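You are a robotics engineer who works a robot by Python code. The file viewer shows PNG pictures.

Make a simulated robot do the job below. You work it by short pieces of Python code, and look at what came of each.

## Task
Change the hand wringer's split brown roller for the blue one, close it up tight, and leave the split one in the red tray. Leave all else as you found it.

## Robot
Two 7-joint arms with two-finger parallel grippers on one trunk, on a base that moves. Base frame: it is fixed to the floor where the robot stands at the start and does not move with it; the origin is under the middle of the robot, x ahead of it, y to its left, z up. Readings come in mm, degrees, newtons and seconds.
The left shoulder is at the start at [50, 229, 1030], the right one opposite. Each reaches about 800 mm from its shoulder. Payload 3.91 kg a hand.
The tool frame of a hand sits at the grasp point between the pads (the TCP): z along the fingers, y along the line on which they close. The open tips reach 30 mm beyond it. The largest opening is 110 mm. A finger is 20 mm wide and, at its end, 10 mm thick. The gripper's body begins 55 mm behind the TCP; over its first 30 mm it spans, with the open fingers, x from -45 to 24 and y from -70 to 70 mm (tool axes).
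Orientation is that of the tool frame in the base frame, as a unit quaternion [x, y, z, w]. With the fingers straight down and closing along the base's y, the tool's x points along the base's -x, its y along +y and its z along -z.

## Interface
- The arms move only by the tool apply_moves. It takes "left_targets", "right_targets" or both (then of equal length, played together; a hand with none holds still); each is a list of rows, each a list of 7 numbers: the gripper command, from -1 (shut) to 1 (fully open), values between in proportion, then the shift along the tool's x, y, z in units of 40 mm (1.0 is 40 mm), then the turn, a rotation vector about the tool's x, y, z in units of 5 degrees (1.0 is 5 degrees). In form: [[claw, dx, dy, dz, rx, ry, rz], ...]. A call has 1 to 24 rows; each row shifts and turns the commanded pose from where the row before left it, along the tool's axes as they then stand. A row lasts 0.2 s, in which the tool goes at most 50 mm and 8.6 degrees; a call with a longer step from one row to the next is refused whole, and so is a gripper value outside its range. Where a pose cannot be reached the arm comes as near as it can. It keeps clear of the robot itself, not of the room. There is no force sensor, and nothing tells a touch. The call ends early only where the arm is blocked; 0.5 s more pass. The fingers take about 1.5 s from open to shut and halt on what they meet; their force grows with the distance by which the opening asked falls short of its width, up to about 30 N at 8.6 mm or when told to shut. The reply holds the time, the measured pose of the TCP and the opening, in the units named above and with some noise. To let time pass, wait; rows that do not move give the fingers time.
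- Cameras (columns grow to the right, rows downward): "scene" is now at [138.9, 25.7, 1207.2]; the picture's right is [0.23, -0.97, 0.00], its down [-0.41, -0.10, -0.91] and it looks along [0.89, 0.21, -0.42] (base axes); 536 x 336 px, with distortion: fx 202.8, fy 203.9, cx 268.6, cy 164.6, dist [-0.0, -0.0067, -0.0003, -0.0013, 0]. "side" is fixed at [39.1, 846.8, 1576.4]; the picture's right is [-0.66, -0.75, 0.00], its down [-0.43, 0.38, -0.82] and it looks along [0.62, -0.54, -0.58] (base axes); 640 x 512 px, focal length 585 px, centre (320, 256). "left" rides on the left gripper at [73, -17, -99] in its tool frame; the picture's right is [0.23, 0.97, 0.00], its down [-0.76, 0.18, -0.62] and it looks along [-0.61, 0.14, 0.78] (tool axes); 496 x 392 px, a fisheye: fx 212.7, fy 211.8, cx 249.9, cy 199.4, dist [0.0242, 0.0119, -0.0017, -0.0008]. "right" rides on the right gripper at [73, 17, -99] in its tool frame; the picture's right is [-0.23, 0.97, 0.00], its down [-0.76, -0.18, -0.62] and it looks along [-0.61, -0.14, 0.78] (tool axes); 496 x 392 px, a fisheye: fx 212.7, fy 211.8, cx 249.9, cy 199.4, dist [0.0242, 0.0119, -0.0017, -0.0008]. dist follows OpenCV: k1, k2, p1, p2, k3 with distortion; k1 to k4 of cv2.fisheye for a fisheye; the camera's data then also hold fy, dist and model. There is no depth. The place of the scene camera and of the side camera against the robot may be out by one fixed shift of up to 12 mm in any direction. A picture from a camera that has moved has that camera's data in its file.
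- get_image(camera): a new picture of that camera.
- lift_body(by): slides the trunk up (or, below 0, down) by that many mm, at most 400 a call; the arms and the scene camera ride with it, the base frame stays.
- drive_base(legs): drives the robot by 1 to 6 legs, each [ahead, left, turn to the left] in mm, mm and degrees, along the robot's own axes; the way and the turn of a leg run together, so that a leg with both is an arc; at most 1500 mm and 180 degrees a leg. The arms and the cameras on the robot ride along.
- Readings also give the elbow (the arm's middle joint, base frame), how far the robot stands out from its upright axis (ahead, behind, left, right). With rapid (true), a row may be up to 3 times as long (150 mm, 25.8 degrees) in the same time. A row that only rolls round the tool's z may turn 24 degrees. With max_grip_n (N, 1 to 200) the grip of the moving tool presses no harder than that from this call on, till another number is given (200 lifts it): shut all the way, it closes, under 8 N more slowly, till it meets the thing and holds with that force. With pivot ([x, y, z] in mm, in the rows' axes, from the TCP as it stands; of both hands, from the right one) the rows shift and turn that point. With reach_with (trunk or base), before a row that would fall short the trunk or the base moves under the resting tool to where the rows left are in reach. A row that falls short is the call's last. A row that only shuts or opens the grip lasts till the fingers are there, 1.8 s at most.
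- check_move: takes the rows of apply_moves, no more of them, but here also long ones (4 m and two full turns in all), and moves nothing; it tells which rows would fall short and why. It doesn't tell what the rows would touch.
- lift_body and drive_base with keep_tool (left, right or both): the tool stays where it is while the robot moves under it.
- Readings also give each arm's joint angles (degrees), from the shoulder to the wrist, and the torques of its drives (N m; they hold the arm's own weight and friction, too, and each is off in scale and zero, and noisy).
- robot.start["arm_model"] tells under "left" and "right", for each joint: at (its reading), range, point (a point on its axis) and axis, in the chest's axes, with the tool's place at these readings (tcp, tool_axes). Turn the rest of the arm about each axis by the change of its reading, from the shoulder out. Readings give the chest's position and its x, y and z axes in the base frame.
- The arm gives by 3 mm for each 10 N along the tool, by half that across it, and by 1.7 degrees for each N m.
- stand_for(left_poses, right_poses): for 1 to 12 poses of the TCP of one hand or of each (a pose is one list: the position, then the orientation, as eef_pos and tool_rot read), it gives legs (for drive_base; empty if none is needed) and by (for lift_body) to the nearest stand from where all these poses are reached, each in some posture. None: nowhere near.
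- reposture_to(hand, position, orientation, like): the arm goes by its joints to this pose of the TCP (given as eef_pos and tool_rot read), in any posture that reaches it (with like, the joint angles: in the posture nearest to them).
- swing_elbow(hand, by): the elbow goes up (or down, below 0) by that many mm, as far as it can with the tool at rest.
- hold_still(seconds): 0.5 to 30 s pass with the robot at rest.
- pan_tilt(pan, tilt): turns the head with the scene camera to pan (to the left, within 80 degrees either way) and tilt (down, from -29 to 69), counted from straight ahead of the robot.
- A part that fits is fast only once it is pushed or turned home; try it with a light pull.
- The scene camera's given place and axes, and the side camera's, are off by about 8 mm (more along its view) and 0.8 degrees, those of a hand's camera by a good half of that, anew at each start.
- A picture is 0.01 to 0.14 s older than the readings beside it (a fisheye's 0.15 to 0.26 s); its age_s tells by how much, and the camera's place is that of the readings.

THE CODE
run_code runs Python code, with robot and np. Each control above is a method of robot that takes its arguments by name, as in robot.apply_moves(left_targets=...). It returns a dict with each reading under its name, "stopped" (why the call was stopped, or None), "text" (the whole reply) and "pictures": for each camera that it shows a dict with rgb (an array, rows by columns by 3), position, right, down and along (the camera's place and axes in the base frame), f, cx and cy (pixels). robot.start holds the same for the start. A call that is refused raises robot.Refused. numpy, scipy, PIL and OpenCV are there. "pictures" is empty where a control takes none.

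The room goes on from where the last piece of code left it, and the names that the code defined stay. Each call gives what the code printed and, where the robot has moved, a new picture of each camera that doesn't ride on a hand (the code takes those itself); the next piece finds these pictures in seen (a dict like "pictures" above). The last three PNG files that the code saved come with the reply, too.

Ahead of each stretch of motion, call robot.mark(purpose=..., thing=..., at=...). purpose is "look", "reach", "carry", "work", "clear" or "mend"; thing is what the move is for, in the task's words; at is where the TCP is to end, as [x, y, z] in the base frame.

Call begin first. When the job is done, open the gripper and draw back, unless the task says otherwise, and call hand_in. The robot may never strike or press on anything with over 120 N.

Request:
begin()

```text
The code runs in /workdir/runs/start0.
time: 0.0
left_eef_pos: [256.9, 241.8, 1175.9]
left_tool_rot: [0.0, 1.0, 0.001, 0.0]
left_width: 110.1
left_joint angles: [3.4, 136.2, 43.5, 107.0, -28.7, 106.5, -135.0]
left_joint torques: [4.13, 3.43, 3.2, -5.77, -0.03, 0.0, -0.01]
left_elbow: [53.2, 431.9, 1263.9]
right_eef_pos: [288.8, -15.7, 1166.6]
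right_tool_rot: [0.0, 1.0, -0.001, 0.0]
right_width: 110.0
right_joint angles: [129.7, 14.4, -72.0, 90.8, 132.4, -112.3, 91.6]
right_joint torques: [10.27, 1.26, 5.88, -4.26, 0.22, -0.01, 0.0]
right_elbow: [281.2, -289.0, 1231.0]
trunk travel left (down, up): [-250.0, 253.0]
robot x, y, heading: [4.5, -1.5, -0.1]
stands out: [349.0, 295.0, 508.0, 352.0]
chest position: [-0.1, 0.6, 1029.6]
chest axes: [[1.0, 0.0, 0.0], [0.0, 1.0, 0.0], [0.0, 0.0, 1.0]]
head pan, tilt: [13.2, 24.6]
at 0 s; pictures: scene, side
```

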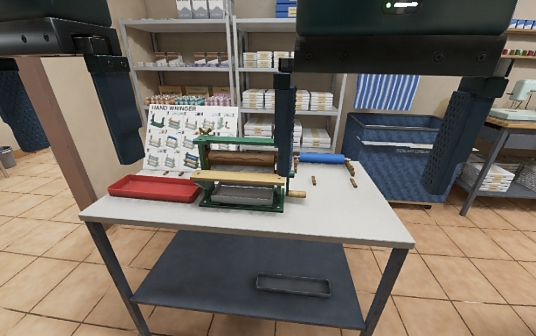

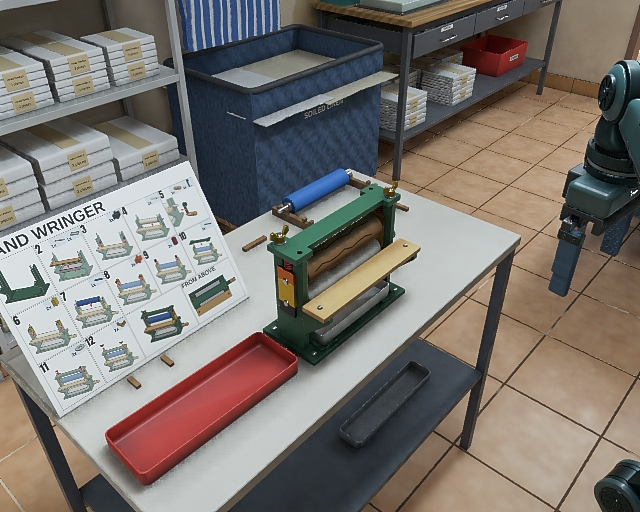

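```python
import cv2, json
from PIL import Image
print(robot.start.keys())
for k,v in robot.start['pictures'].items():
    print(k,{a:b for a,b in v.items() if a!='rgb'})
print(robot.start['arm_model'])
def save(img,name,scale=1,crop=None):
    if crop is not None:
        x0,y0,x1,y1=crop; img=img[y0:y1,x0:x1]
    if scale!=1: img=cv2.resize(img,None,fx=scale,fy=scale,interpolation=cv2.INTER_CUBIC)
    Image.fromarray(img).save(name)
side=robot.get_image(camera='side')
print(side.keys())
s=side['pictures']['side']['rgb']
save(s,'a.png',4,(0,160,260,420))
save(s,'b.png',5,(230,150,430,380))
sc=robot.start['pictures']['scene']['rgb']
save(sc,'c.png',5,(100,90,380,230))
```

```text
dict_keys(['stopped', 'text', 'time', 'left_eef_pos', 'left_tool_rot', 'left_width', 'left_joint angles', 'left_joint torques', 'left_elbow', 'right_eef_pos', 'right_tool_rot', 'right_width', 'right_joint angles', 'right_joint torques', 'right_elbow', 'trunk travel left (down, up)', 'robot x, y, heading', 'stands out', 'chest position', 'chest axes', 'head pan, tilt', 'pictures', 'arm_model'])
scene {'position': array([ 138.9,   25.7, 1207.2]), 'right': array([ 0.2285, -0.9735,  0.    ]), 'down': array([-0.4055, -0.0952, -0.9091]), 'along': array([ 0.8851,  0.2078, -0.4165]), 'f': 202.8, 'cx': 268.6, 'cy': 164.6, 'fy': 203.9, 'dist': array([-0.    , -0.0067, -0.0003, -0.0013,  0.    ]), 'model': 'radial', 'age_s': 0.104}
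right {'position': array([ 213.5,    2.6, 1263.5]), 'right': array([ 2.273e-01,  9.738e-01, -6.000e-04]), 'down': array([ 0.7607, -0.1771,  0.6244]), 'along': array([ 0.608 , -0.1424, -0.7811]), 'f': 212.7, 'cx': 249.9, 'cy': 199.4, 'fy': 211.8, 'dist': array([ 0.0242,  0.0119, -0.0017, -0.0008]), 'model': 'fisheye', 'age_s': 0.19}
left {'position': array([ 183.4,  222.2, 1275.1]), 'right': array([-2.272e-01,  9.739e-01,  5.000e-04]), 'down': array([0.7616, 0.1774, 0.6233]), 'along': array([ 0.6069,  0.142 , -0.782 ]), 'f': 212.7, 'cx': 249.9, 'cy': 199.4, 'fy': 211.8, 'dist': array([ 0.0242,  0.0119, -0.0017, -0.0008]), 'model': 'fisheye', 'age_s': 0.213}
side {'position': array([  39.1,  846.8, 1576.4]), 'right': array([-0.6583, -0.7528,  0.    ]), 'down': array([-0.433 ,  0.3787, -0.818 ]), 'along': array([ 0.6158, -0.5385, -0.5753]), 'f': 584.6, 'cx': 320.0, 'cy': 256.0, 'age_s': 0.117}
{'left': {'at': [3.39, 136.23, 43.45, 107.0, -28.72, 106.51, -135.05], 'range': [[-66.0, 170.0], [-23.0, 147.0], [-147.0, 147.0], [2.0, 144.0], [-164.0, 164.0], [-115.0, 115.0], [-172.0, 172.0]], 'point': [[50.0, 164.6, 0.0], [50.0, 229.0, 0.0], [46.0, 293.3, 67.0], [50.7, 433.5, 233.8], [119.1, 378.8, 278.0], [257.5, 240.7, 336.0], [257.5, 240.7, 281.0]], 'axis': [[0.0, -1.0, 0.0], [0.9983, 0.0, 0.0591], [0.0427, -0.6917, -0.7209], [0.7163, 0.5242, -0.4606], [-0.6786, 0.6772, -0.2844], [0.7064, 0.7078, 0.0002], [-0.0003, 0.0, 1.0]], 'slides': [False, False, False, False, False, False, False], 'tcp': [257.6, 240.6, 146.0], 'tool_axes': [[-1.0, -0.0002, -0.0003], [-0.0002, 1.0, 0.0], [0.0003, 0.0, -1.0]]}, 'right': {'at': [129.7, 14.45, -72.04, 90.84, 132.44, -112.31, 91.57], 'range': [[-66.0, 170.0], [-23.0, 147.0], [-147.0, 147.0], [2.0, 144.0], [-164.0, 164.0], [-115.0, 115.0], [-172.0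, 172.0]], 'point': [[50.0, -164.6, 0.0], [50.0, -229.0, 0.0], [119.3, -252.2, 57.5], [280.7, -287.9, 199.6], [293.1, -203.9, 248.5], [288.0, -15.2, 325.9], [288.0, -15.2, 270.9]], 'axis': [[0.0, -1.0, 0.0], [0.6388, 0.0, -0.7694], [0.745, -0.2495, 0.6186], [-0.6669, -0.2986, 0.6827], [-0.0254, 0.9248, 0.3797], [0.9996, 0.0274, 0.0], [0.0, 0.0, -1.0]], 'slides': [False, False, False, False, False, False, False], 'tcp': [287.9, -15.2, 135.9], 'tool_axes': [[-1.0, 0.0, 0.0], [0.0, 1.0, 0.0], [0.0, 0.0, -1.0]]}}
dict_keys(['stopped', 'text', 'taken', 'pictures'])
at 0 s; pictures: a.png, b.png, c.png
```

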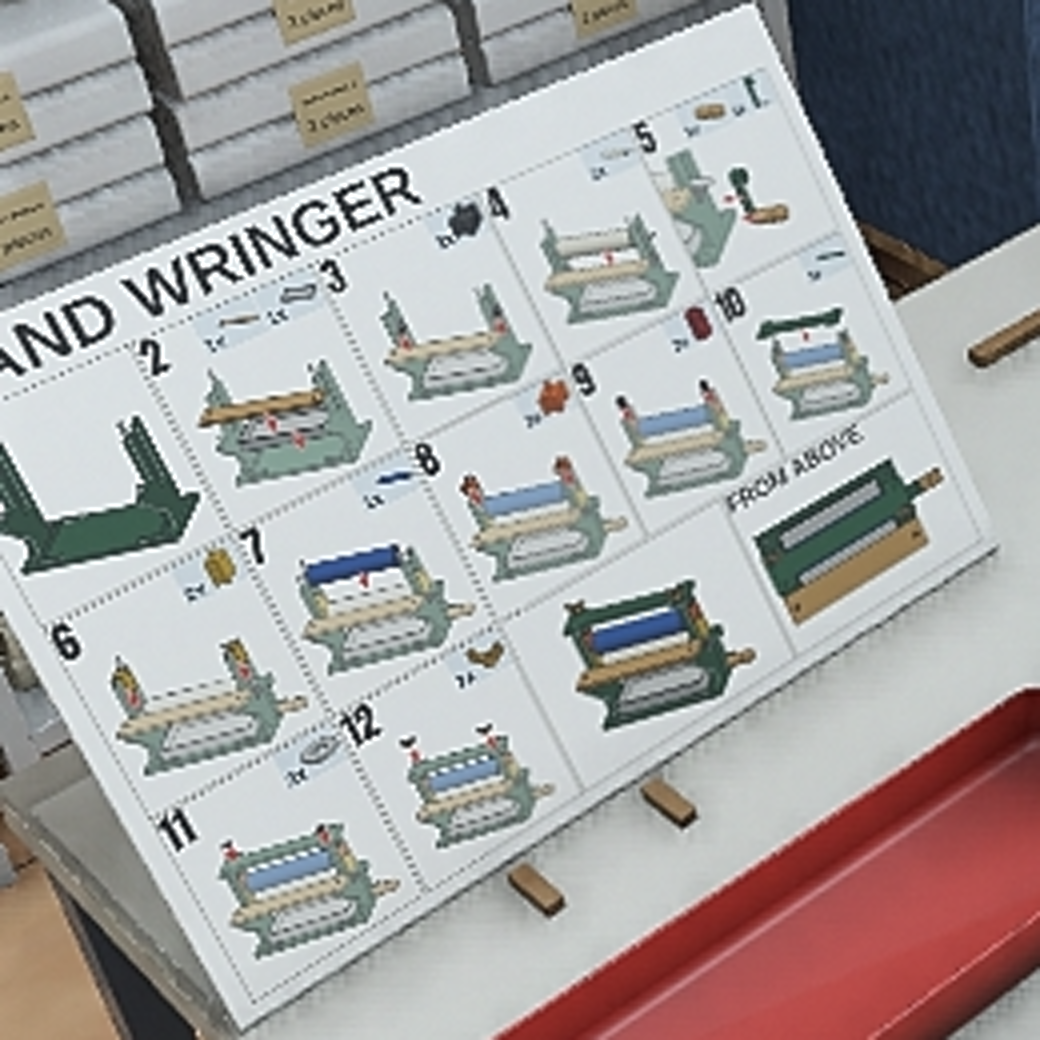

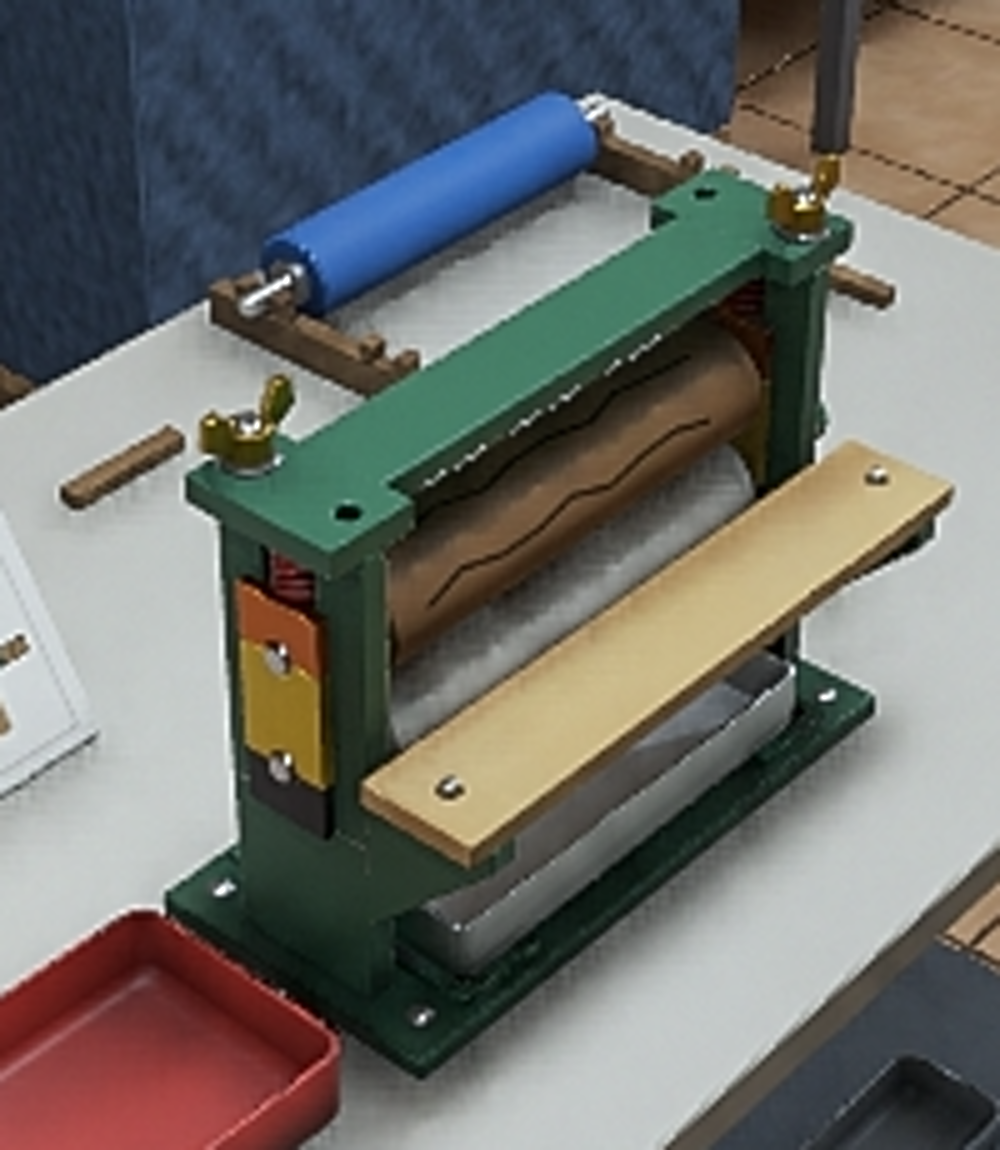

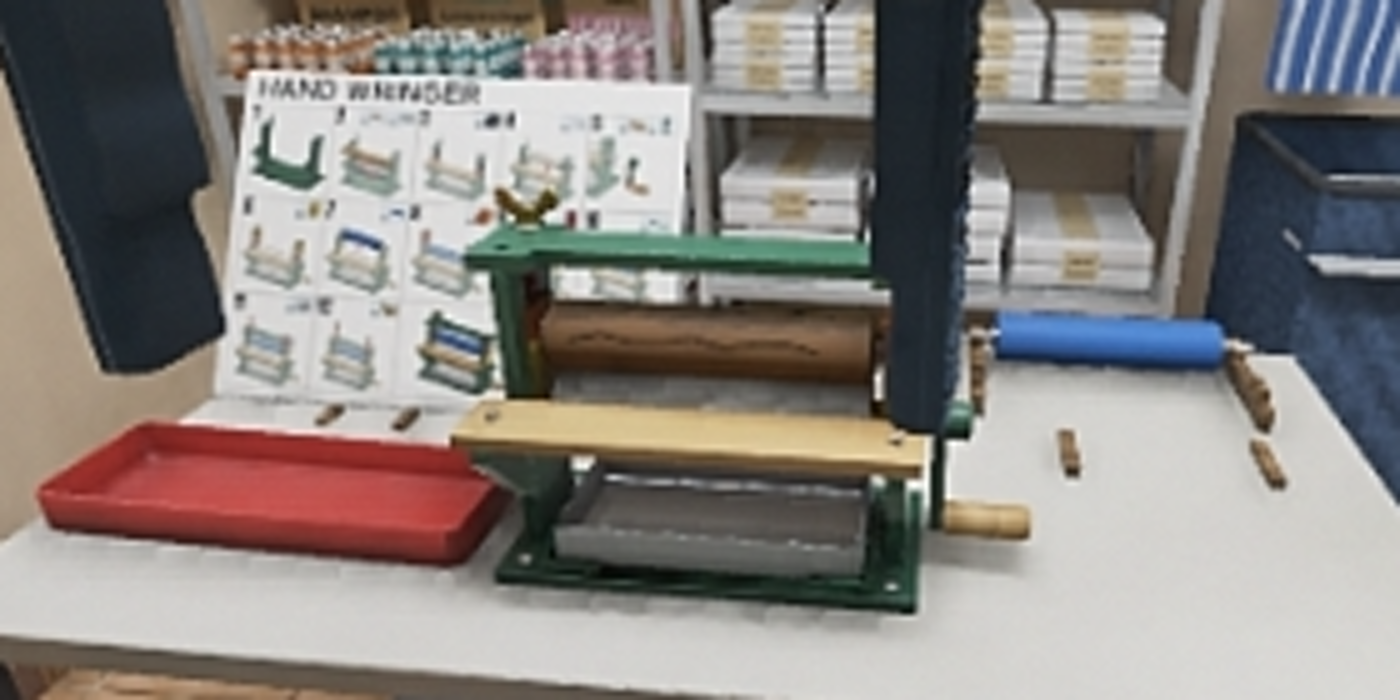

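```python
def grab(cam,n=1):
    ims=[];p=None
    for i in range(n):
        p=robot.get_image(camera=cam)['pictures'][cam]; ims.append(p['rgb'].astype(np.float32))
    p=dict(p); p['rgb']=np.clip(np.mean(ims,0),0,255).astype(np.uint8); return p
P0={c:grab(c,8) for c in ['scene','side','left','right']}
save(P0['left']['rgb'],'a.png',2.5)
save(P0['right']['rgb'],'b.png',2.5)
save(P0['side']['rgb'],'c.png',2)
```

```text
at 0 s; pictures: a.png, b.png, c.png
```

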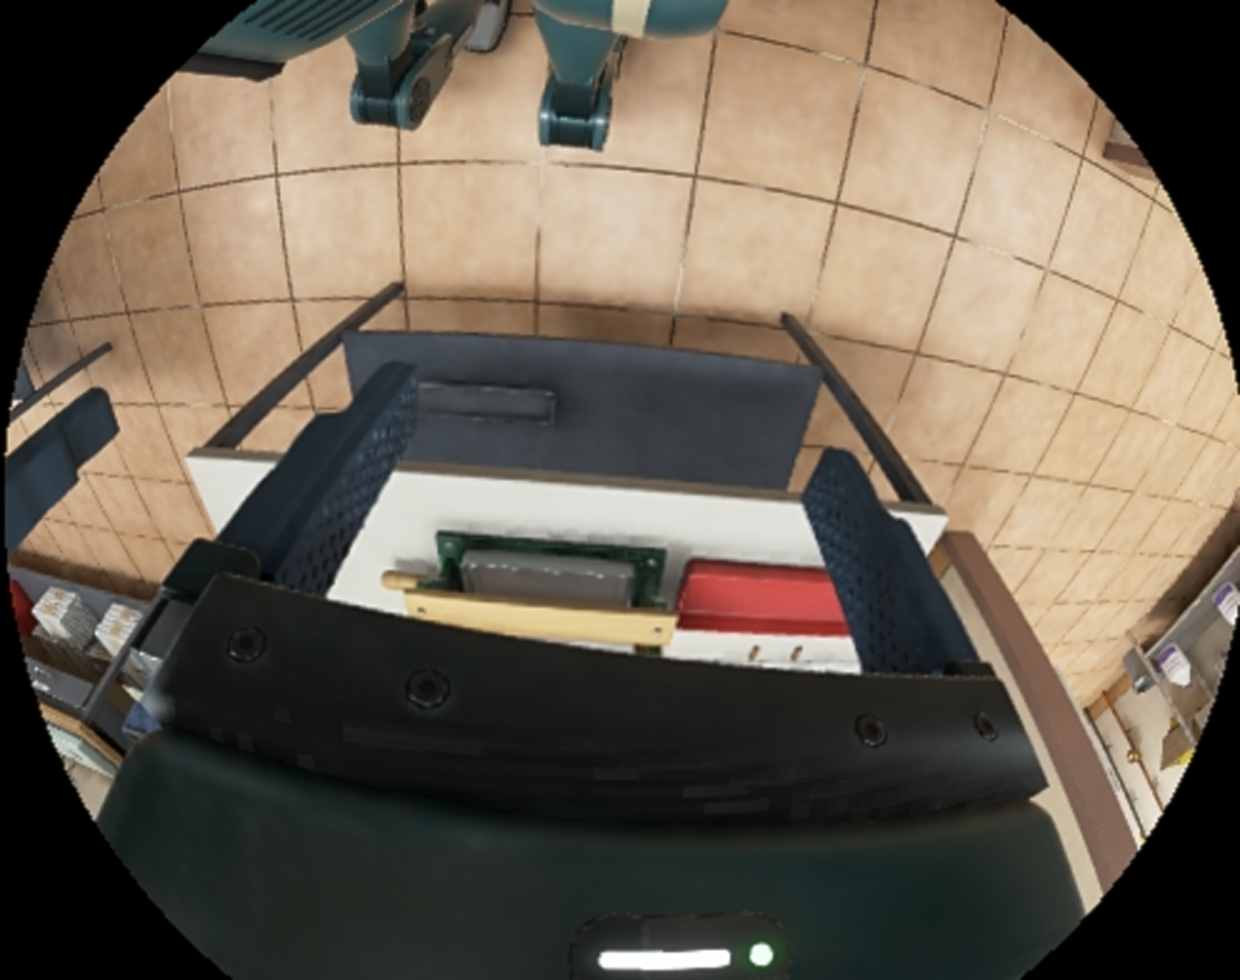

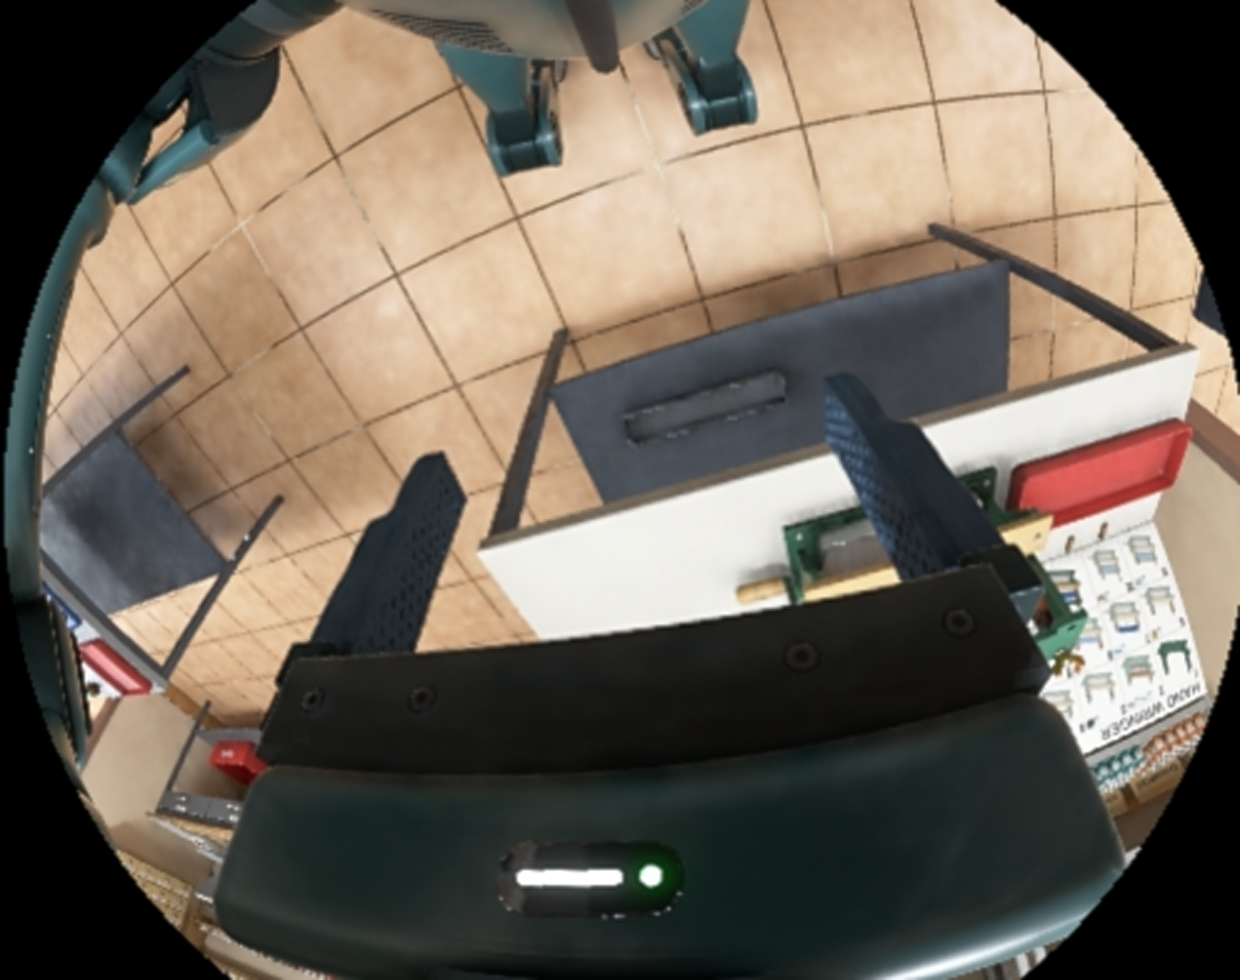

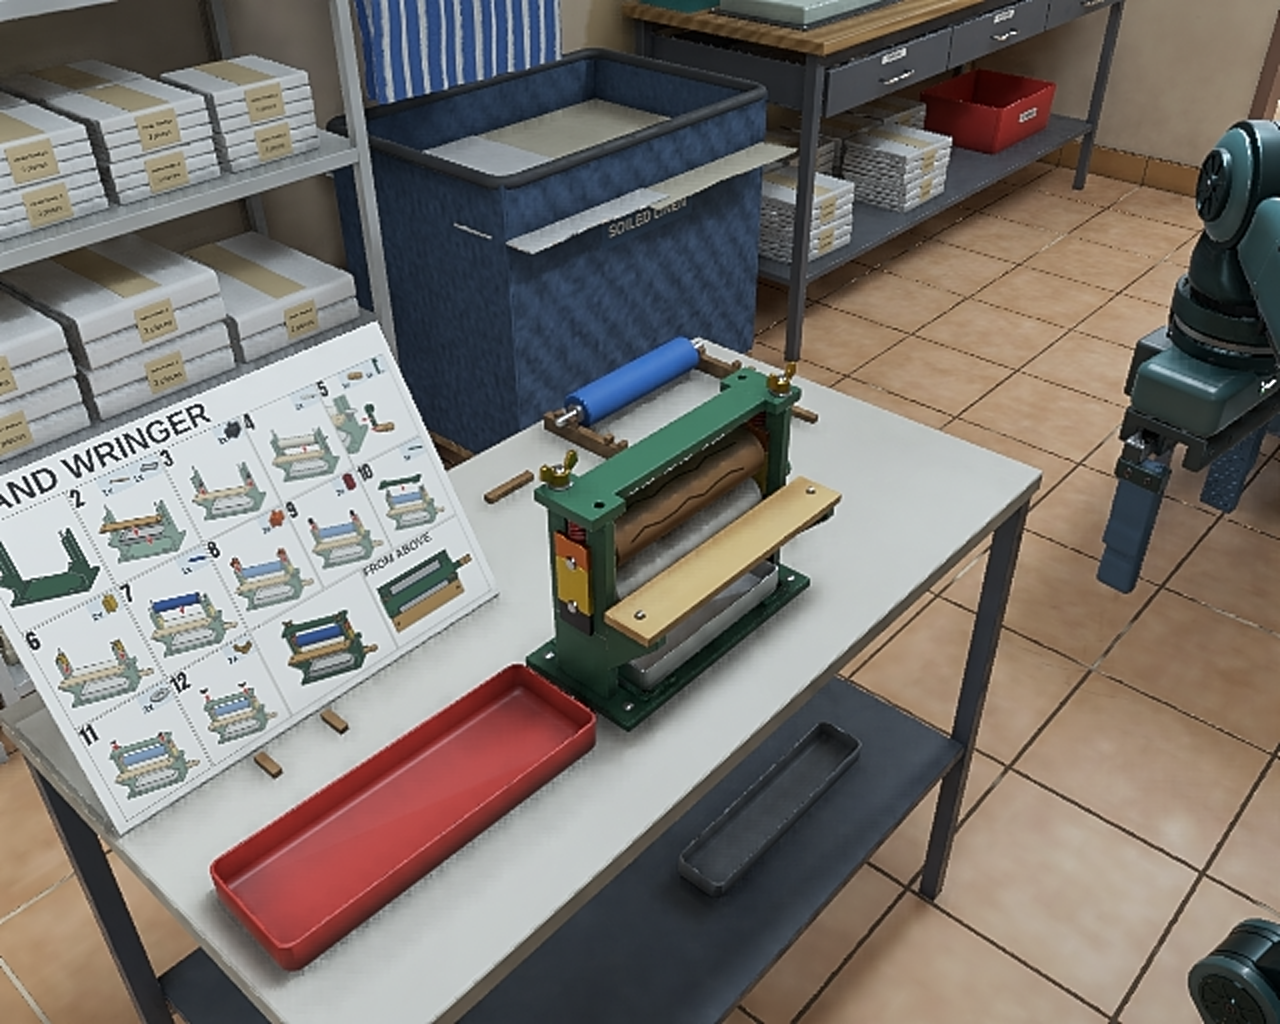

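```python
from scipy.spatial.transform import Rotation as Rot
from scipy.optimize import least_squares
def Kof(p): return np.array([[p['f'],0,p['cx']],[0,p.get('fy',p['f']),p['cy']],[0,0,1.]])
def Rof(p):
    M=np.array([p['right'],p['down'],p['along']],float); U,_,V=np.linalg.svd(M); return U@V
def ray(p,uv):
    uv=np.array(uv,float).reshape(-1,1,2); K=Kof(p); m=p.get('model')
    if m=='fisheye': n=cv2.fisheye.undistortPoints(uv,K,np.array(p['dist'],float)).reshape(-1,2)
    elif m: n=cv2.undistortPoints(uv,K,np.array(p['dist'],float)).reshape(-1,2)
    else: n=(uv.reshape(-1,2)-[p['cx'],p['cy']])/p['f']
    d=np.c_[n,np.ones(len(n))]@Rof(p); d/=np.linalg.norm(d,axis=1)[:,None]
    return d[0] if len(d)==1 else d
def proj(p,X):
    X=np.array(X,float); one=X.ndim==1; X=X.reshape(-1,3)
    c=(X-p['position'])@Rof(p).T; K=Kof(p); m=p.get('model')
    if m=='fisheye':
        r=np.hypot(c[:,0],c[:,1]); th=np.arctan2(r,c[:,2]); k=p['dist']
        td=th*(1+k[0]*th**2+k[1]*th**4+k[2]*th**6+k[3]*th**8); s=td/np.maximum(r,1e-9)
        uv=np.c_[K[0,0]*c[:,0]*s+K[0,2],K[1,1]*c[:,1]*s+K[1,2]]
    elif m: uv=cv2.projectPoints(c,np.zeros(3),np.zeros(3),K,np.array(p['dist'],float))[0].reshape(-1,2)
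    else: uv=c[:,:2]/c[:,2:]*p['f']+[p['cx'],p['cy']]
    return uv[0] if one else uv
def tri(*obs):
    A=np.zeros((3,3));b=np.zeros(3)
    for p,uv in obs:
        d=ray(p,uv);M=np.eye(3)-np.outer(d,d);A+=M;b+=M@p['position']
    X=np.linalg.solve(A,b)
    return X,[np.round(proj(p,X)-uv,1) for p,uv in obs]
def onz(p,uv,z):
    d=ray(p,uv); return p['position']+d*(z-p['position'][2])/d[2]
def zoom(p,name,crop,scale,pts=None,grid=10):
    img=p['rgb'] if isinstance(p,dict) else p
    x0,y0,x1,y1=crop
    im=cv2.resize(np.ascontiguousarray(img[y0:y1,x0:x1]),None,fx=scale,fy=scale,interpolation=cv2.INTER_CUBIC)
    if grid:
        for x in range(-(-x0//grid)*grid,x1,grid):
            X=int((x-x0+.5)*scale); cv2.line(im,(X,0),(X,8),(255,255,0),1)
            if x%(2*grid)==0: cv2.putText(im,str(x),(X-12,20),0,0.4,(255,255,0),1)
        for y in range(-(-y0//grid)*grid,y1,grid):
            Y=int((y-y0+.5)*scale); cv2.line(im,(0,Y),(8,Y),(255,255,0),1)
            if y%(2*grid)==0: cv2.putText(im,str(y),(10,Y+4),0,0.4,(255,255,0),1)
    if pts is not None:
        for u,v in np.array(pts).reshape(-1,2):
            cv2.circle(im,(int(round((u-x0+.5)*scale-.5)),int(round((v-y0+.5)*scale-.5))),2,(255,0,255),-1)
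    Image.fromarray(im).save(name)
def unz(crop,scale,X,Y): return np.array([crop[0]+(X+.5)/scale-.5,crop[1]+(Y+.5)/scale-.5])
np.set_printoptions(precision=1,suppress=True,linewidth=160)
zoom(P0['side'],'a.png',(230,160,430,380),5)
zoom(P0['scene'],'b.png',(180,110,370,220),7)
zoom(P0['side'],'c.png',(255,215,335,335),10)
```

```text
at 0 s; pictures: a.png, b.png, c.png
```

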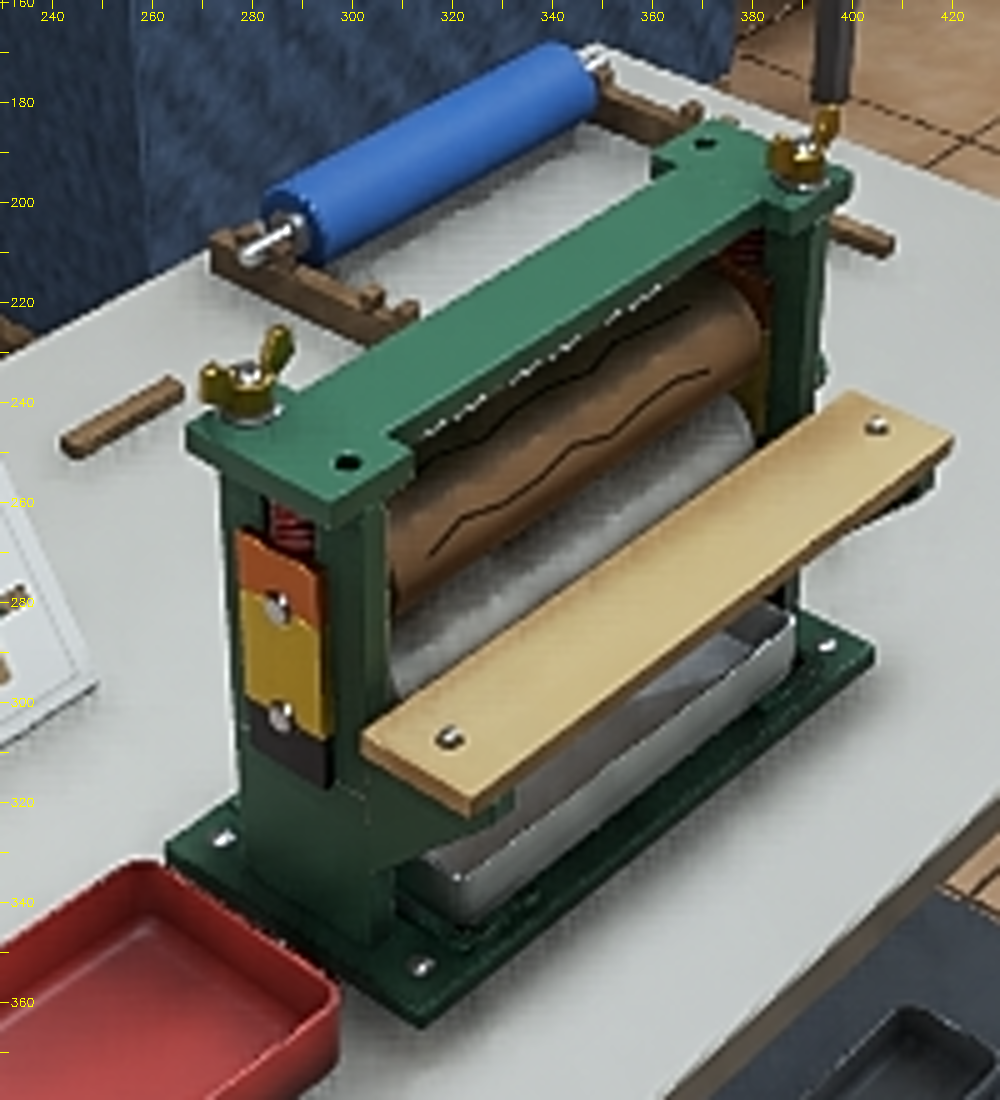

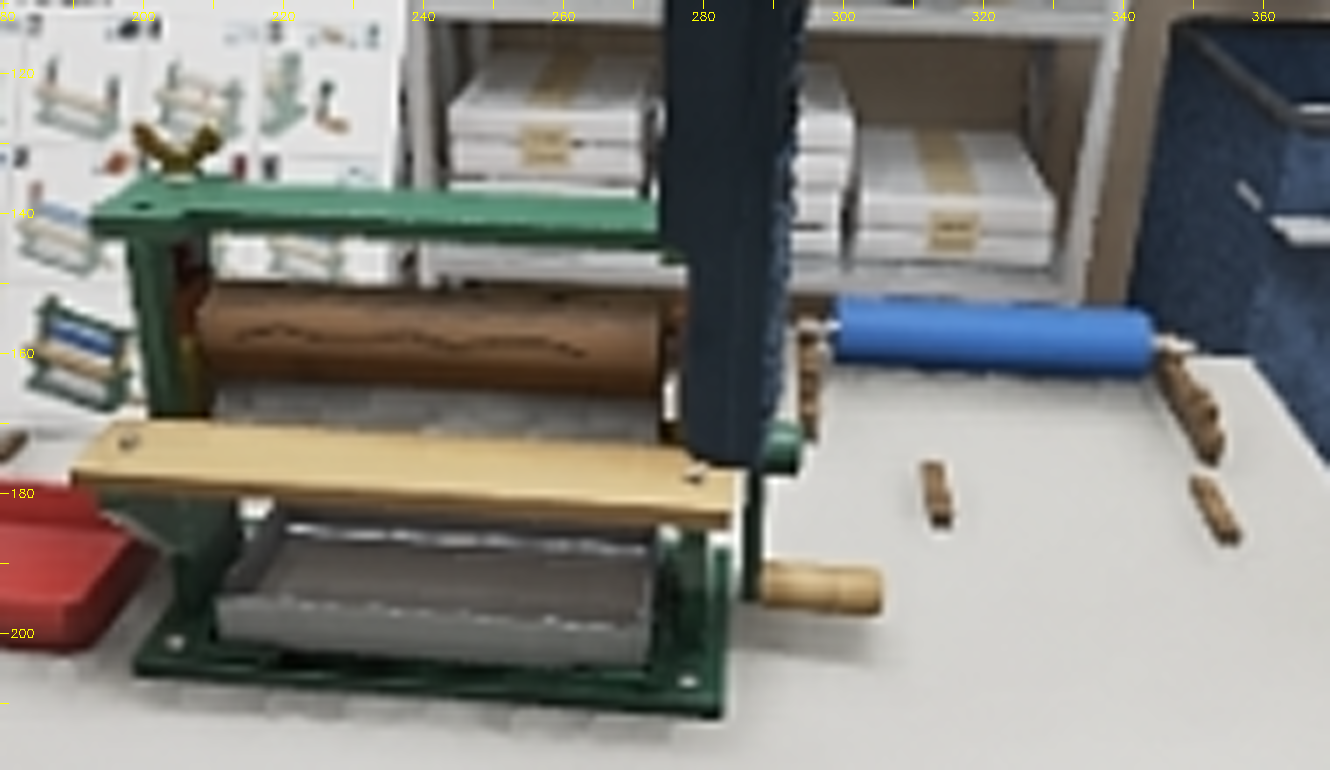

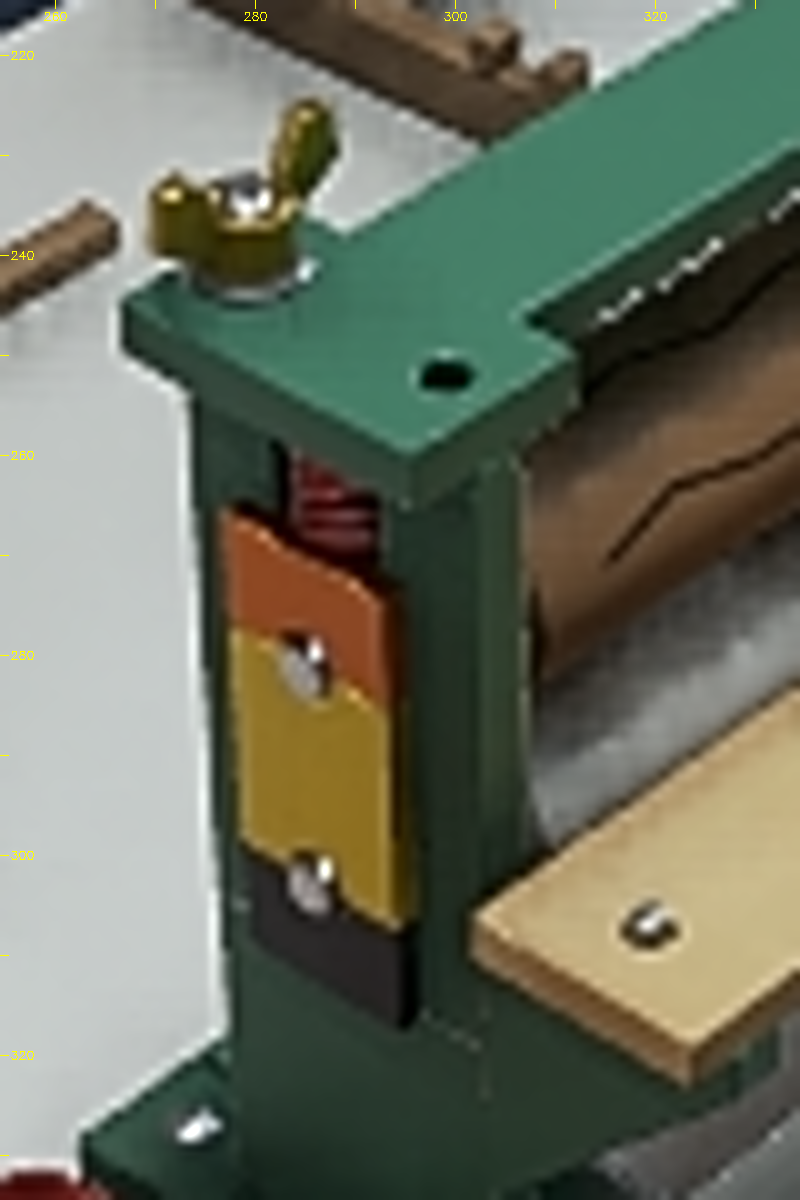

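```python
S,C=P0['side'],P0['scene']
a=lambda X,Y: unz((230,160),5,X,Y); b=lambda X,Y: unz((180,110),7,X,Y)
pts={'boardscrewL':(a(450,737),b(128,441)),'boardscrewR':(a(877,426),b(695,476)),
'basescrewFL':(a(421,966),b(174,641)),'basescrewFR':(a(826,645),b(688,681)),
'holeL':(a(348,462),b(141,206)),'nutL':(a(248,375),b(178,150)),
'barFLtop':(a(332,500),b(91,215)),'boardFL':(a(470,802),b(73,471)),'boardFR':(a(953,437),b(730,513)),
'baseFL':(a(422,1026),b(135,673)),'baseFR':(a(874,664),b(721,717)),
'blueaxR':(a(600,50),b(1190,346)),'tabFR':((520.5,236.5),(415,243)),
'restR':(a(888,243),b(1232,535))}
for k,(u,v) in pts.items(): print(k,*tri((S,u),(C,v)))
zoom(P0['scene'],'a.png',(60,90,440,270),3,grid=20)
zoom(P0['side'],'b.png',(0,300,330,512),4,grid=20)
```

```text
boardscrewL [609.3 349.  938.4] [array([0.1, 0.3]), array([ 0.1, -0.1])]
boardscrewR [631.9 110.4 943.1] [array([0.2, 2.1]), array([ 0.6, -1.4])]
basescrewFL [622.3 352.3 826.8] [array([-0.3, -0.9]), array([-0.2,  0.5])]
basescrewFR [643.9 114.3 833.2] [array([0.2, 1. ]), array([ 0.3, -0.6])]
holeL [ 653.9  354.2 1028. ] [array([0.1, 1.4]), array([ 0.3, -0.7])]
nutL [ 699.1  359.9 1040.9] [array([0.1, 2.2]), array([ 0.5, -1.1])]
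barFLtop [ 642.2  370.6 1026.6] [array([0.2, 1.5]), array([ 0.3, -0.8])]
boardFL [585.7 361.2 933.7] [array([-0.1, -0.5]), array([-0.1,  0.3])]
boardFR [608.8  92.5 941.6] [array([0.3, 2.2]), array([ 0.6, -1.5])]
baseFL [607.2 365.1 817.1] [array([-0.3, -1.1]), array([-0.3,  0.6])]
baseFR [631.9  97.9 823.9] [array([0.1, 0.2]), array([ 0.1, -0.1])]
blueaxR [1050.4 -142.2  855.3] [array([-0.3,  3.5]), array([ 1. , -1.9])]
tabFR [ 579.2 -238.2  836.1] [array([0.3, 2.4]), array([ 0.8, -2.2])]
restR [ 838.6 -139.9  833.3] [array([0. , 2.7]), array([ 0.8, -1.6])]
at 0 s; pictures: a.png, b.png
```

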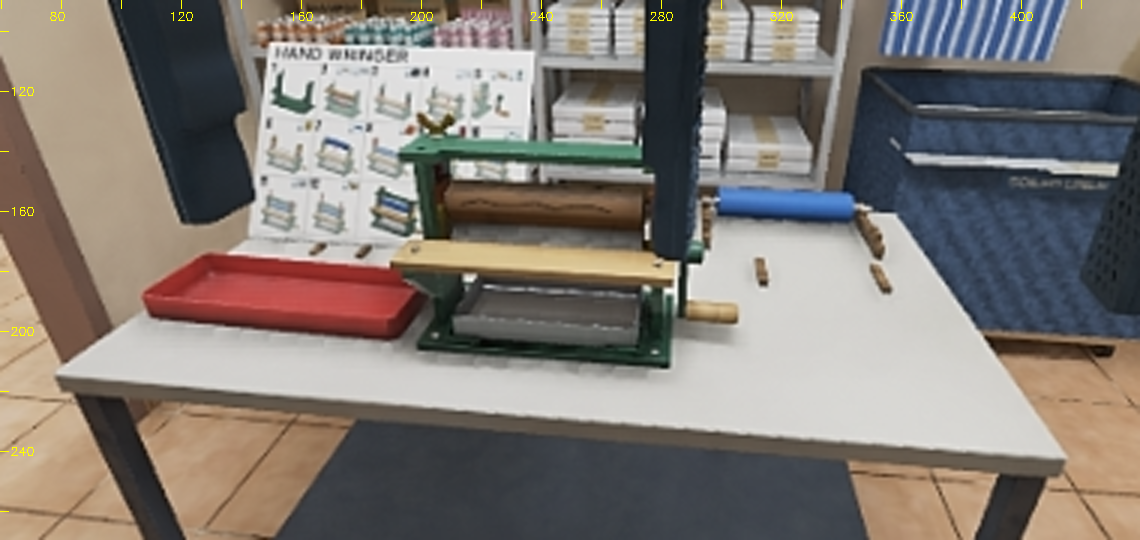

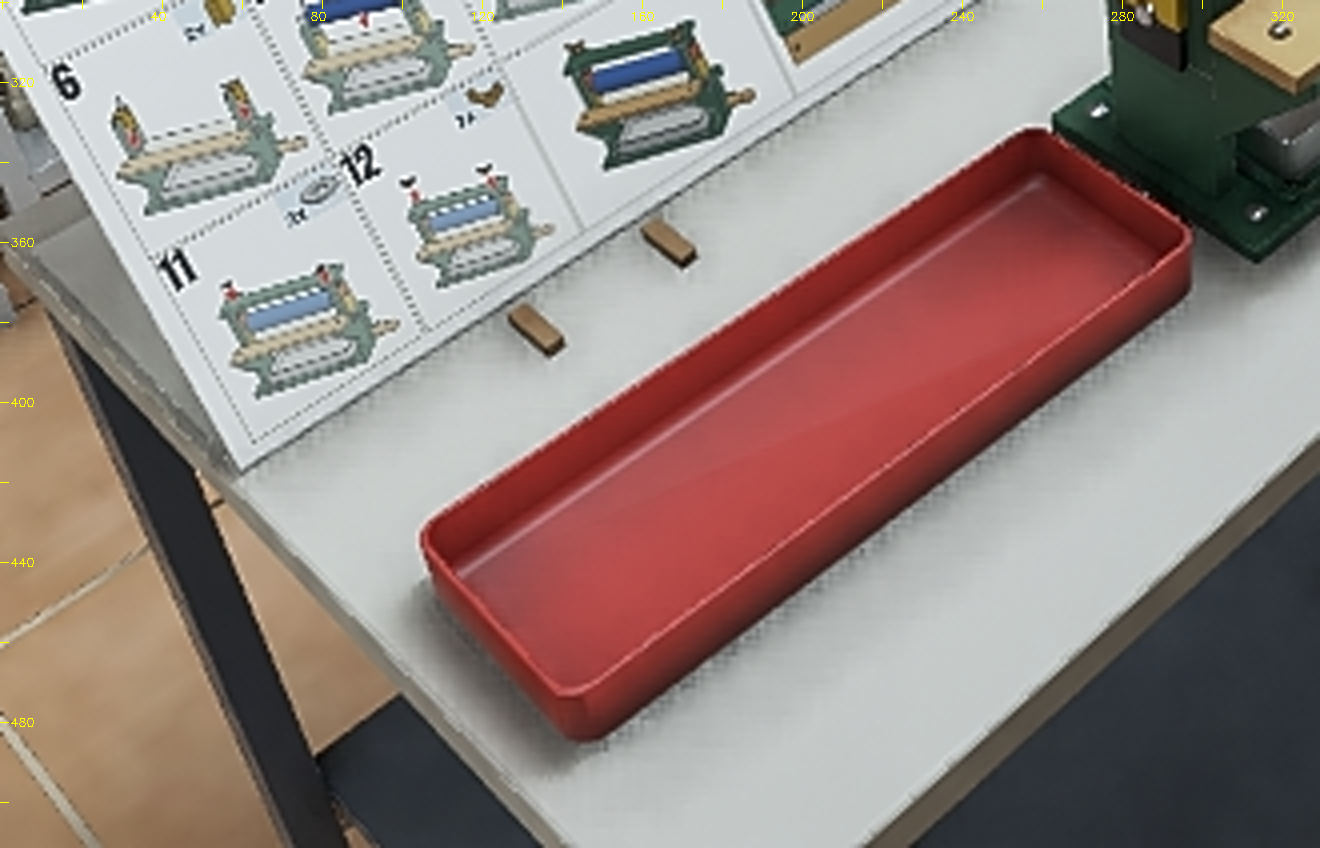

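```python
L,R=P0['left'],P0['right']
h=lambda X,Y: unz((0,0),2.5,X,Y)
s2=lambda X,Y: unz((0,0),2,X,Y)
c3=lambda X,Y: unz((60,90),3,X,Y)
print('knee/wheel L',tri((L,h(575,130)),(R,h(724,110))))
print('knee/wheel R',tri((L,h(385,105)),(R,h(527,150))))
print('tabFR',tri((L,h(188,455)),(R,h(479,551)),(S,s2(1041,473)),(C,c3(1064,458))))
print('tabFL',tri((L,h(948,517)),(R,h(1199,350)),(C,c3(57,376))))
print('footFR',tri((L,h(401,286)),(R,h(562,332)),(S,s2(930,897))))
print('footFL',tri((L,h(785,317)),(R,h(932,228))))
print('shelfFR',tri((L,h(343,335)),(R,h(552,393)),(S,s2(962,745))))
print('shelfFL',tri((L,h(822,370)),(R,h(1009,266))))
for z in (815,825):
    print(z,'tabBR',onz(S,s2(700,337),z),onz(C,c3(895,213),z))
    print('tray',[onz(S,s2(*u),z+30) for u in [(520,660),(600,712),(290,950),(207,868)]])
    print('card',[onz(S,s2(*u),z) for u in [(121,835),(498,595)]])
    print('rests',[onz(S,s2(*u),z+8) for u in [(268,763),(335,719),(488,497),(530,476),(815,415)]])
print('cardtop',tri((S,s2(377,322)),(C,c3(534,51))))
print('cart',onz(C,(380,205),0),onz(C,(428,207),0),onz(C,(463,214),0))
save(P0['scene']['rgb'],'a.png',2.5)
```

```text
knee/wheel L (array([193.1, 148.7, 430.7]), [array([-0.2,  1.8]), array([-0.5, -1.8])])
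knee/wheel R (array([ 188.7, -137.1,  452.6]), [array([-0. ,  1.6]), array([-0.6, -1.6])])
tabFR (array([ 586.8, -250.3,  829.4]), [array([-0.3,  0.5]), array([ 3. , -0.9]), array([0.1, 1.8]), array([ 4.8, -0.9])])
tabFL (array([507.7, 753.9, 780.8]), [array([-1.7,  2.4]), array([ 0. , -0.6]), array([-2.9,  1.8])])
footFR (array([ 616.6, -249. ,   33.4]), [array([-1. , -0.2]), array([ 0.2, -1.6]), array([-2.9, -1.8])])
footFL (array([522. , 725.2, -29.1]), [array([-0.4,  1.6]), array([-0.3, -1.7])])
shelfFR (array([ 605.1, -227.3,  394.4]), [array([-0.7,  0.5]), array([-0.1, -2.1]), array([-2.1, -1.6])])
shelfFL (array([512.3, 695.8, 346.1]), [array([-0.8,  2.6]), array([-0.3, -2.7])])
815 tabBR [1128.3 -219.4  815. ] [1115.8 -190.9  815. ]
tray [array([717.2, 401.4, 845. ]), array([616.9, 388.6, 845. ]), array([579.4, 704.8, 845. ]), array([685.5, 718.8, 845. ])]
card [array([789. , 752.2, 815. ]), array([839.6, 341.6, 815. ])]
rests [array([774.6, 628.5, 823. ]), array([783.7, 559. , 823. ]), array([983.3, 252.4, 823. ]), array([986.8, 190.1, 823. ]), array([ 861.7, -167.2,  823. ])]
825 tabBR [1114.  -205.4  825. ] [1090.9 -185.4  825. ]
tray [array([707.9, 407.5, 855. ]), array([609. , 394.9, 855. ]), array([572. , 706.7, 855. ]), array([676.6, 720.5, 855. ])]
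card [array([779.2, 753.4, 825. ]), array([829.1, 348.2, 825. ])]
rests [array([764.9, 631.4, 833. ]), array([773.8, 562.9, 833. ]), array([970.8, 260.3, 833. ]), array([974.2, 198.8, 833. ]), array([ 850.8, -153.7,  833. ])]
cardtop (array([ 984.9,  359.7, 1071.8]), [array([-0.1,  1.9]), array([ 0.3, -0.8])])
cart [2019.8 -677.     0. ] [ 2090.8 -1132.7     0. ] [ 2041.4 -1407.6     0. ]
at 0 s; pictures: a.png
```

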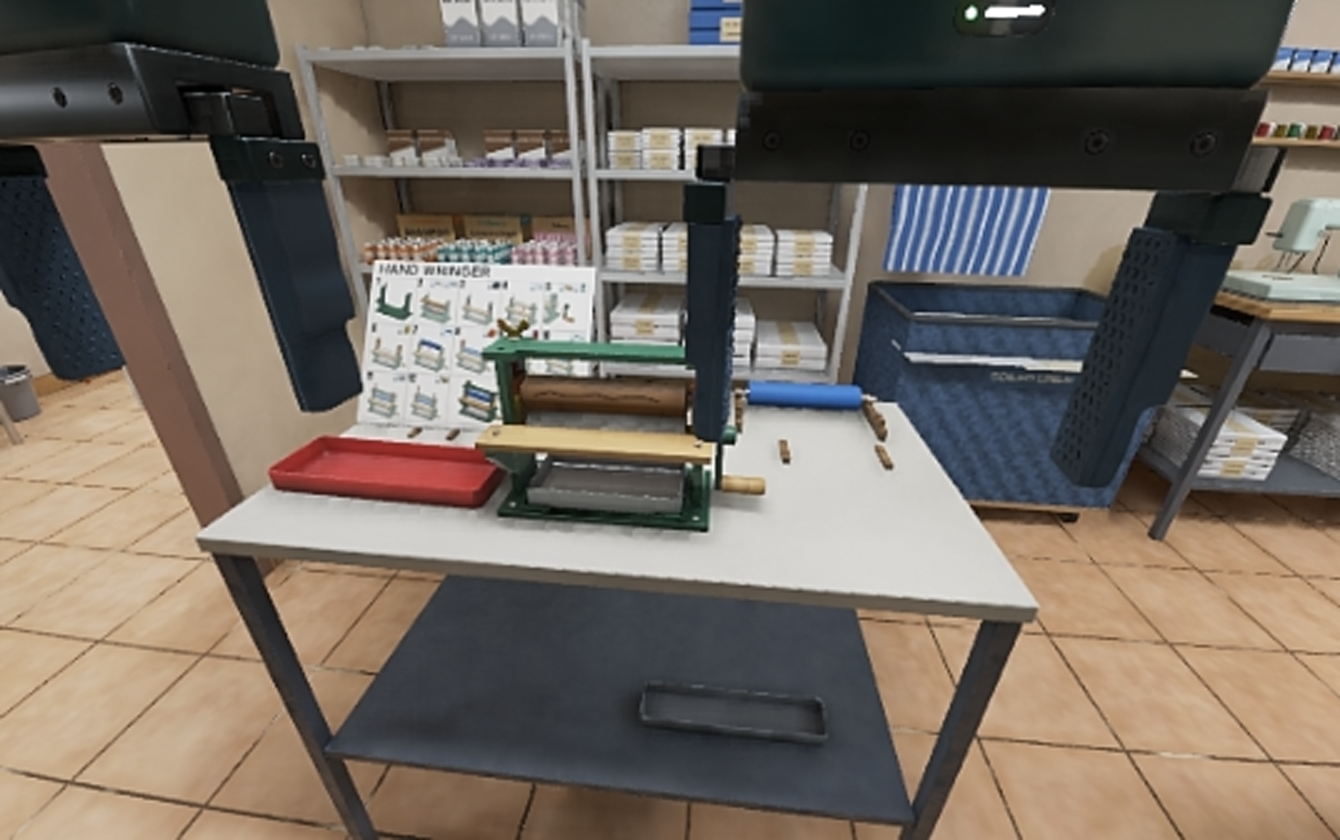

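```python
cams0={'S':S,'C':C,'L':L,'R':R}
obs={k:{'S':u,'C':v} for k,(u,v) in pts.items() if k not in('blueaxR','restR','tabFR')}
c25=h
obs['tabFR']={'L':h(188,455),'R':h(479,551),'S':s2(1041,473),'C':c25(1037,609)}
obs['tabFL']={'L':h(948,517),'R':h(1199,350),'C':c25(197,540)}
obs['footFR']={'L':h(401,286),'R':h(562,332),'S':s2(930,897)}
obs['footFL']={'L':h(785,317),'R':h(932,228)}
obs['shelfFR']={'L':h(343,335),'R':h(552,393),'S':s2(962,745)}
obs['boardscrewL']['L']=h(657,631); obs['boardscrewR']['L']=h(421,610)
obs['basescrewFL']['L']=h(652,563); obs['basescrewFR']['L']=h(451,545)
obs['basescrewFR']['R']=h(799,536); obs['basescrewFL']['R']=h(983,484)
obs['cardtop']={'S':s2(377,322),'C':c3(534,51)}
obs['rest1']={'S':s2(268,765),'C':c25(416,433),'L':h(797,653),'R':h(1103,531)}
obs['rest2']={'S':s2(335,721),'C':c25(453,435),'L':h(754,653),'R':h(1069,543)}
def adj(p,d):
    q=dict(p); M=Rot.from_rotvec(np.radians(d[3:6])).as_matrix()
    q['position']=p['position']+d[:3]
    for k in('right','down','along'): q[k]=M@p[k]
    return q
names=list(obs); X0=np.array([tri(*[(cams0[c],u) for c,u in obs[k].items()])[0] for k in names])
def res(x):
    cs={c:adj(cams0[c],x[6*i:6*i+6]) for i,c in enumerate('SCLR')}; X=dict(zip(names,x[24:].reshape(-1,3))); r=[]
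    for k in names:
        for c,u in obs[k].items(): r+=list((proj(cs[c],X[k])-u)/0.5)
    for i,c in enumerate('SCLR'):
        r+=list(x[6*i:6*i+3]/(8 if i<2 else 3))+list(x[6*i+3:6*i+6]/(0.6 if i<2 else 0.4))
    for p_,q_ in [('boardscrewL','boardscrewR'),('basescrewFL','basescrewFR'),('tabFR','tabFL'),('boardFL','boardFR'),('baseFL','baseFR'),('baseFL','tabFL')]:
        r.append((X[p_][2]-X[q_][2])/1.)
    r+=[X['footFR'][2]/5,X['footFL'][2]/5]
    return np.array(r)
sol=least_squares(res,np.r_[np.zeros(24),X0.ravel()],loss='soft_l1')
print(sol.cost); print(np.round(sol.x[:24].reshape(4,6),2))
for k,X in zip(names,sol.x[24:].reshape(-1,3)): print(k,X)
dS=sol.x[:6].copy(); dC=sol.x[6:12].copy()
S1=adj(S,dS); C1=adj(C,dC)

AM=robot.start['arm_model']
def fk_chest(hand,q,full=False):
    m=AM[hand]; T=np.eye(4); ps=[]
    for i in range(7):
        ax=np.array(m['axis'][i]); ax=ax/np.linalg.norm(ax); p=np.array(m['point'][i])
        ps.append(T[:3,:3]@p+T[:3,3])
        Rm=Rot.from_rotvec(ax*np.radians(q[i]-m['at'][i])).as_matrix()
        A=np.eye(4);A[:3,:3]=Rm;A[:3,3]=p-Rm@p; T=T@A
    pos=T[:3,:3]@np.array(m['tcp'])+T[:3,3]; Rt=T[:3,:3]@np.array(m['tool_axes']).T
    return (pos,Rt,np.array(ps)) if full else (pos,Rt)
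print(fk_chest('left',robot.start['left_joint angles']))
```

```text
19.924000753378124
[[  0.9   3.6  -8.4   0.3  -0.5  -0.1]
 [-13.1 -14.2  10.2  -0.1   0.2   0.5]
 [  4.    0.   -4.    0.   -0.1  -0.2]
 [ -1.9   0.5   3.4   0.    0.4   0.3]]
boardscrewL [616.3 354.8 931.7]
boardscrewR [646.5 106.6 931.5]
basescrewFL [631.3 357.3 816. ]
basescrewFR [659.7 111.1 816.1]
holeL [ 659.4  360.1 1025.1]
nutL [ 704.8  365.2 1039. ]
barFLtop [ 647.1  376.9 1024. ]
boardFL [591.1 368.  927.7]
boardFR [624.6  87.3 928. ]
baseFL [616.1 370.3 804.9]
baseFR [648.9  92.6 804.9]
tabFR [ 607.8 -272.7  803.8]
tabFL [486.5 722.7 804.2]
footFR [ 628.9 -255.5   -0.3]
footFL [511.  712.5   0.5]
shelfFR [ 617.5 -234.7  365.6]
cardtop [ 991.5  363.2 1071.6]
rest1 [787.9 634.2 811.3]
rest2 [796.3 564.3 811.5]
(array([257.5, 240.5, 146.2]), array([[-1., -0.,  0.],
       [-0.,  1., -0.],
       [-0., -0., -1.]]))
at 0 s; pictures: none, as the robot has not moved
```

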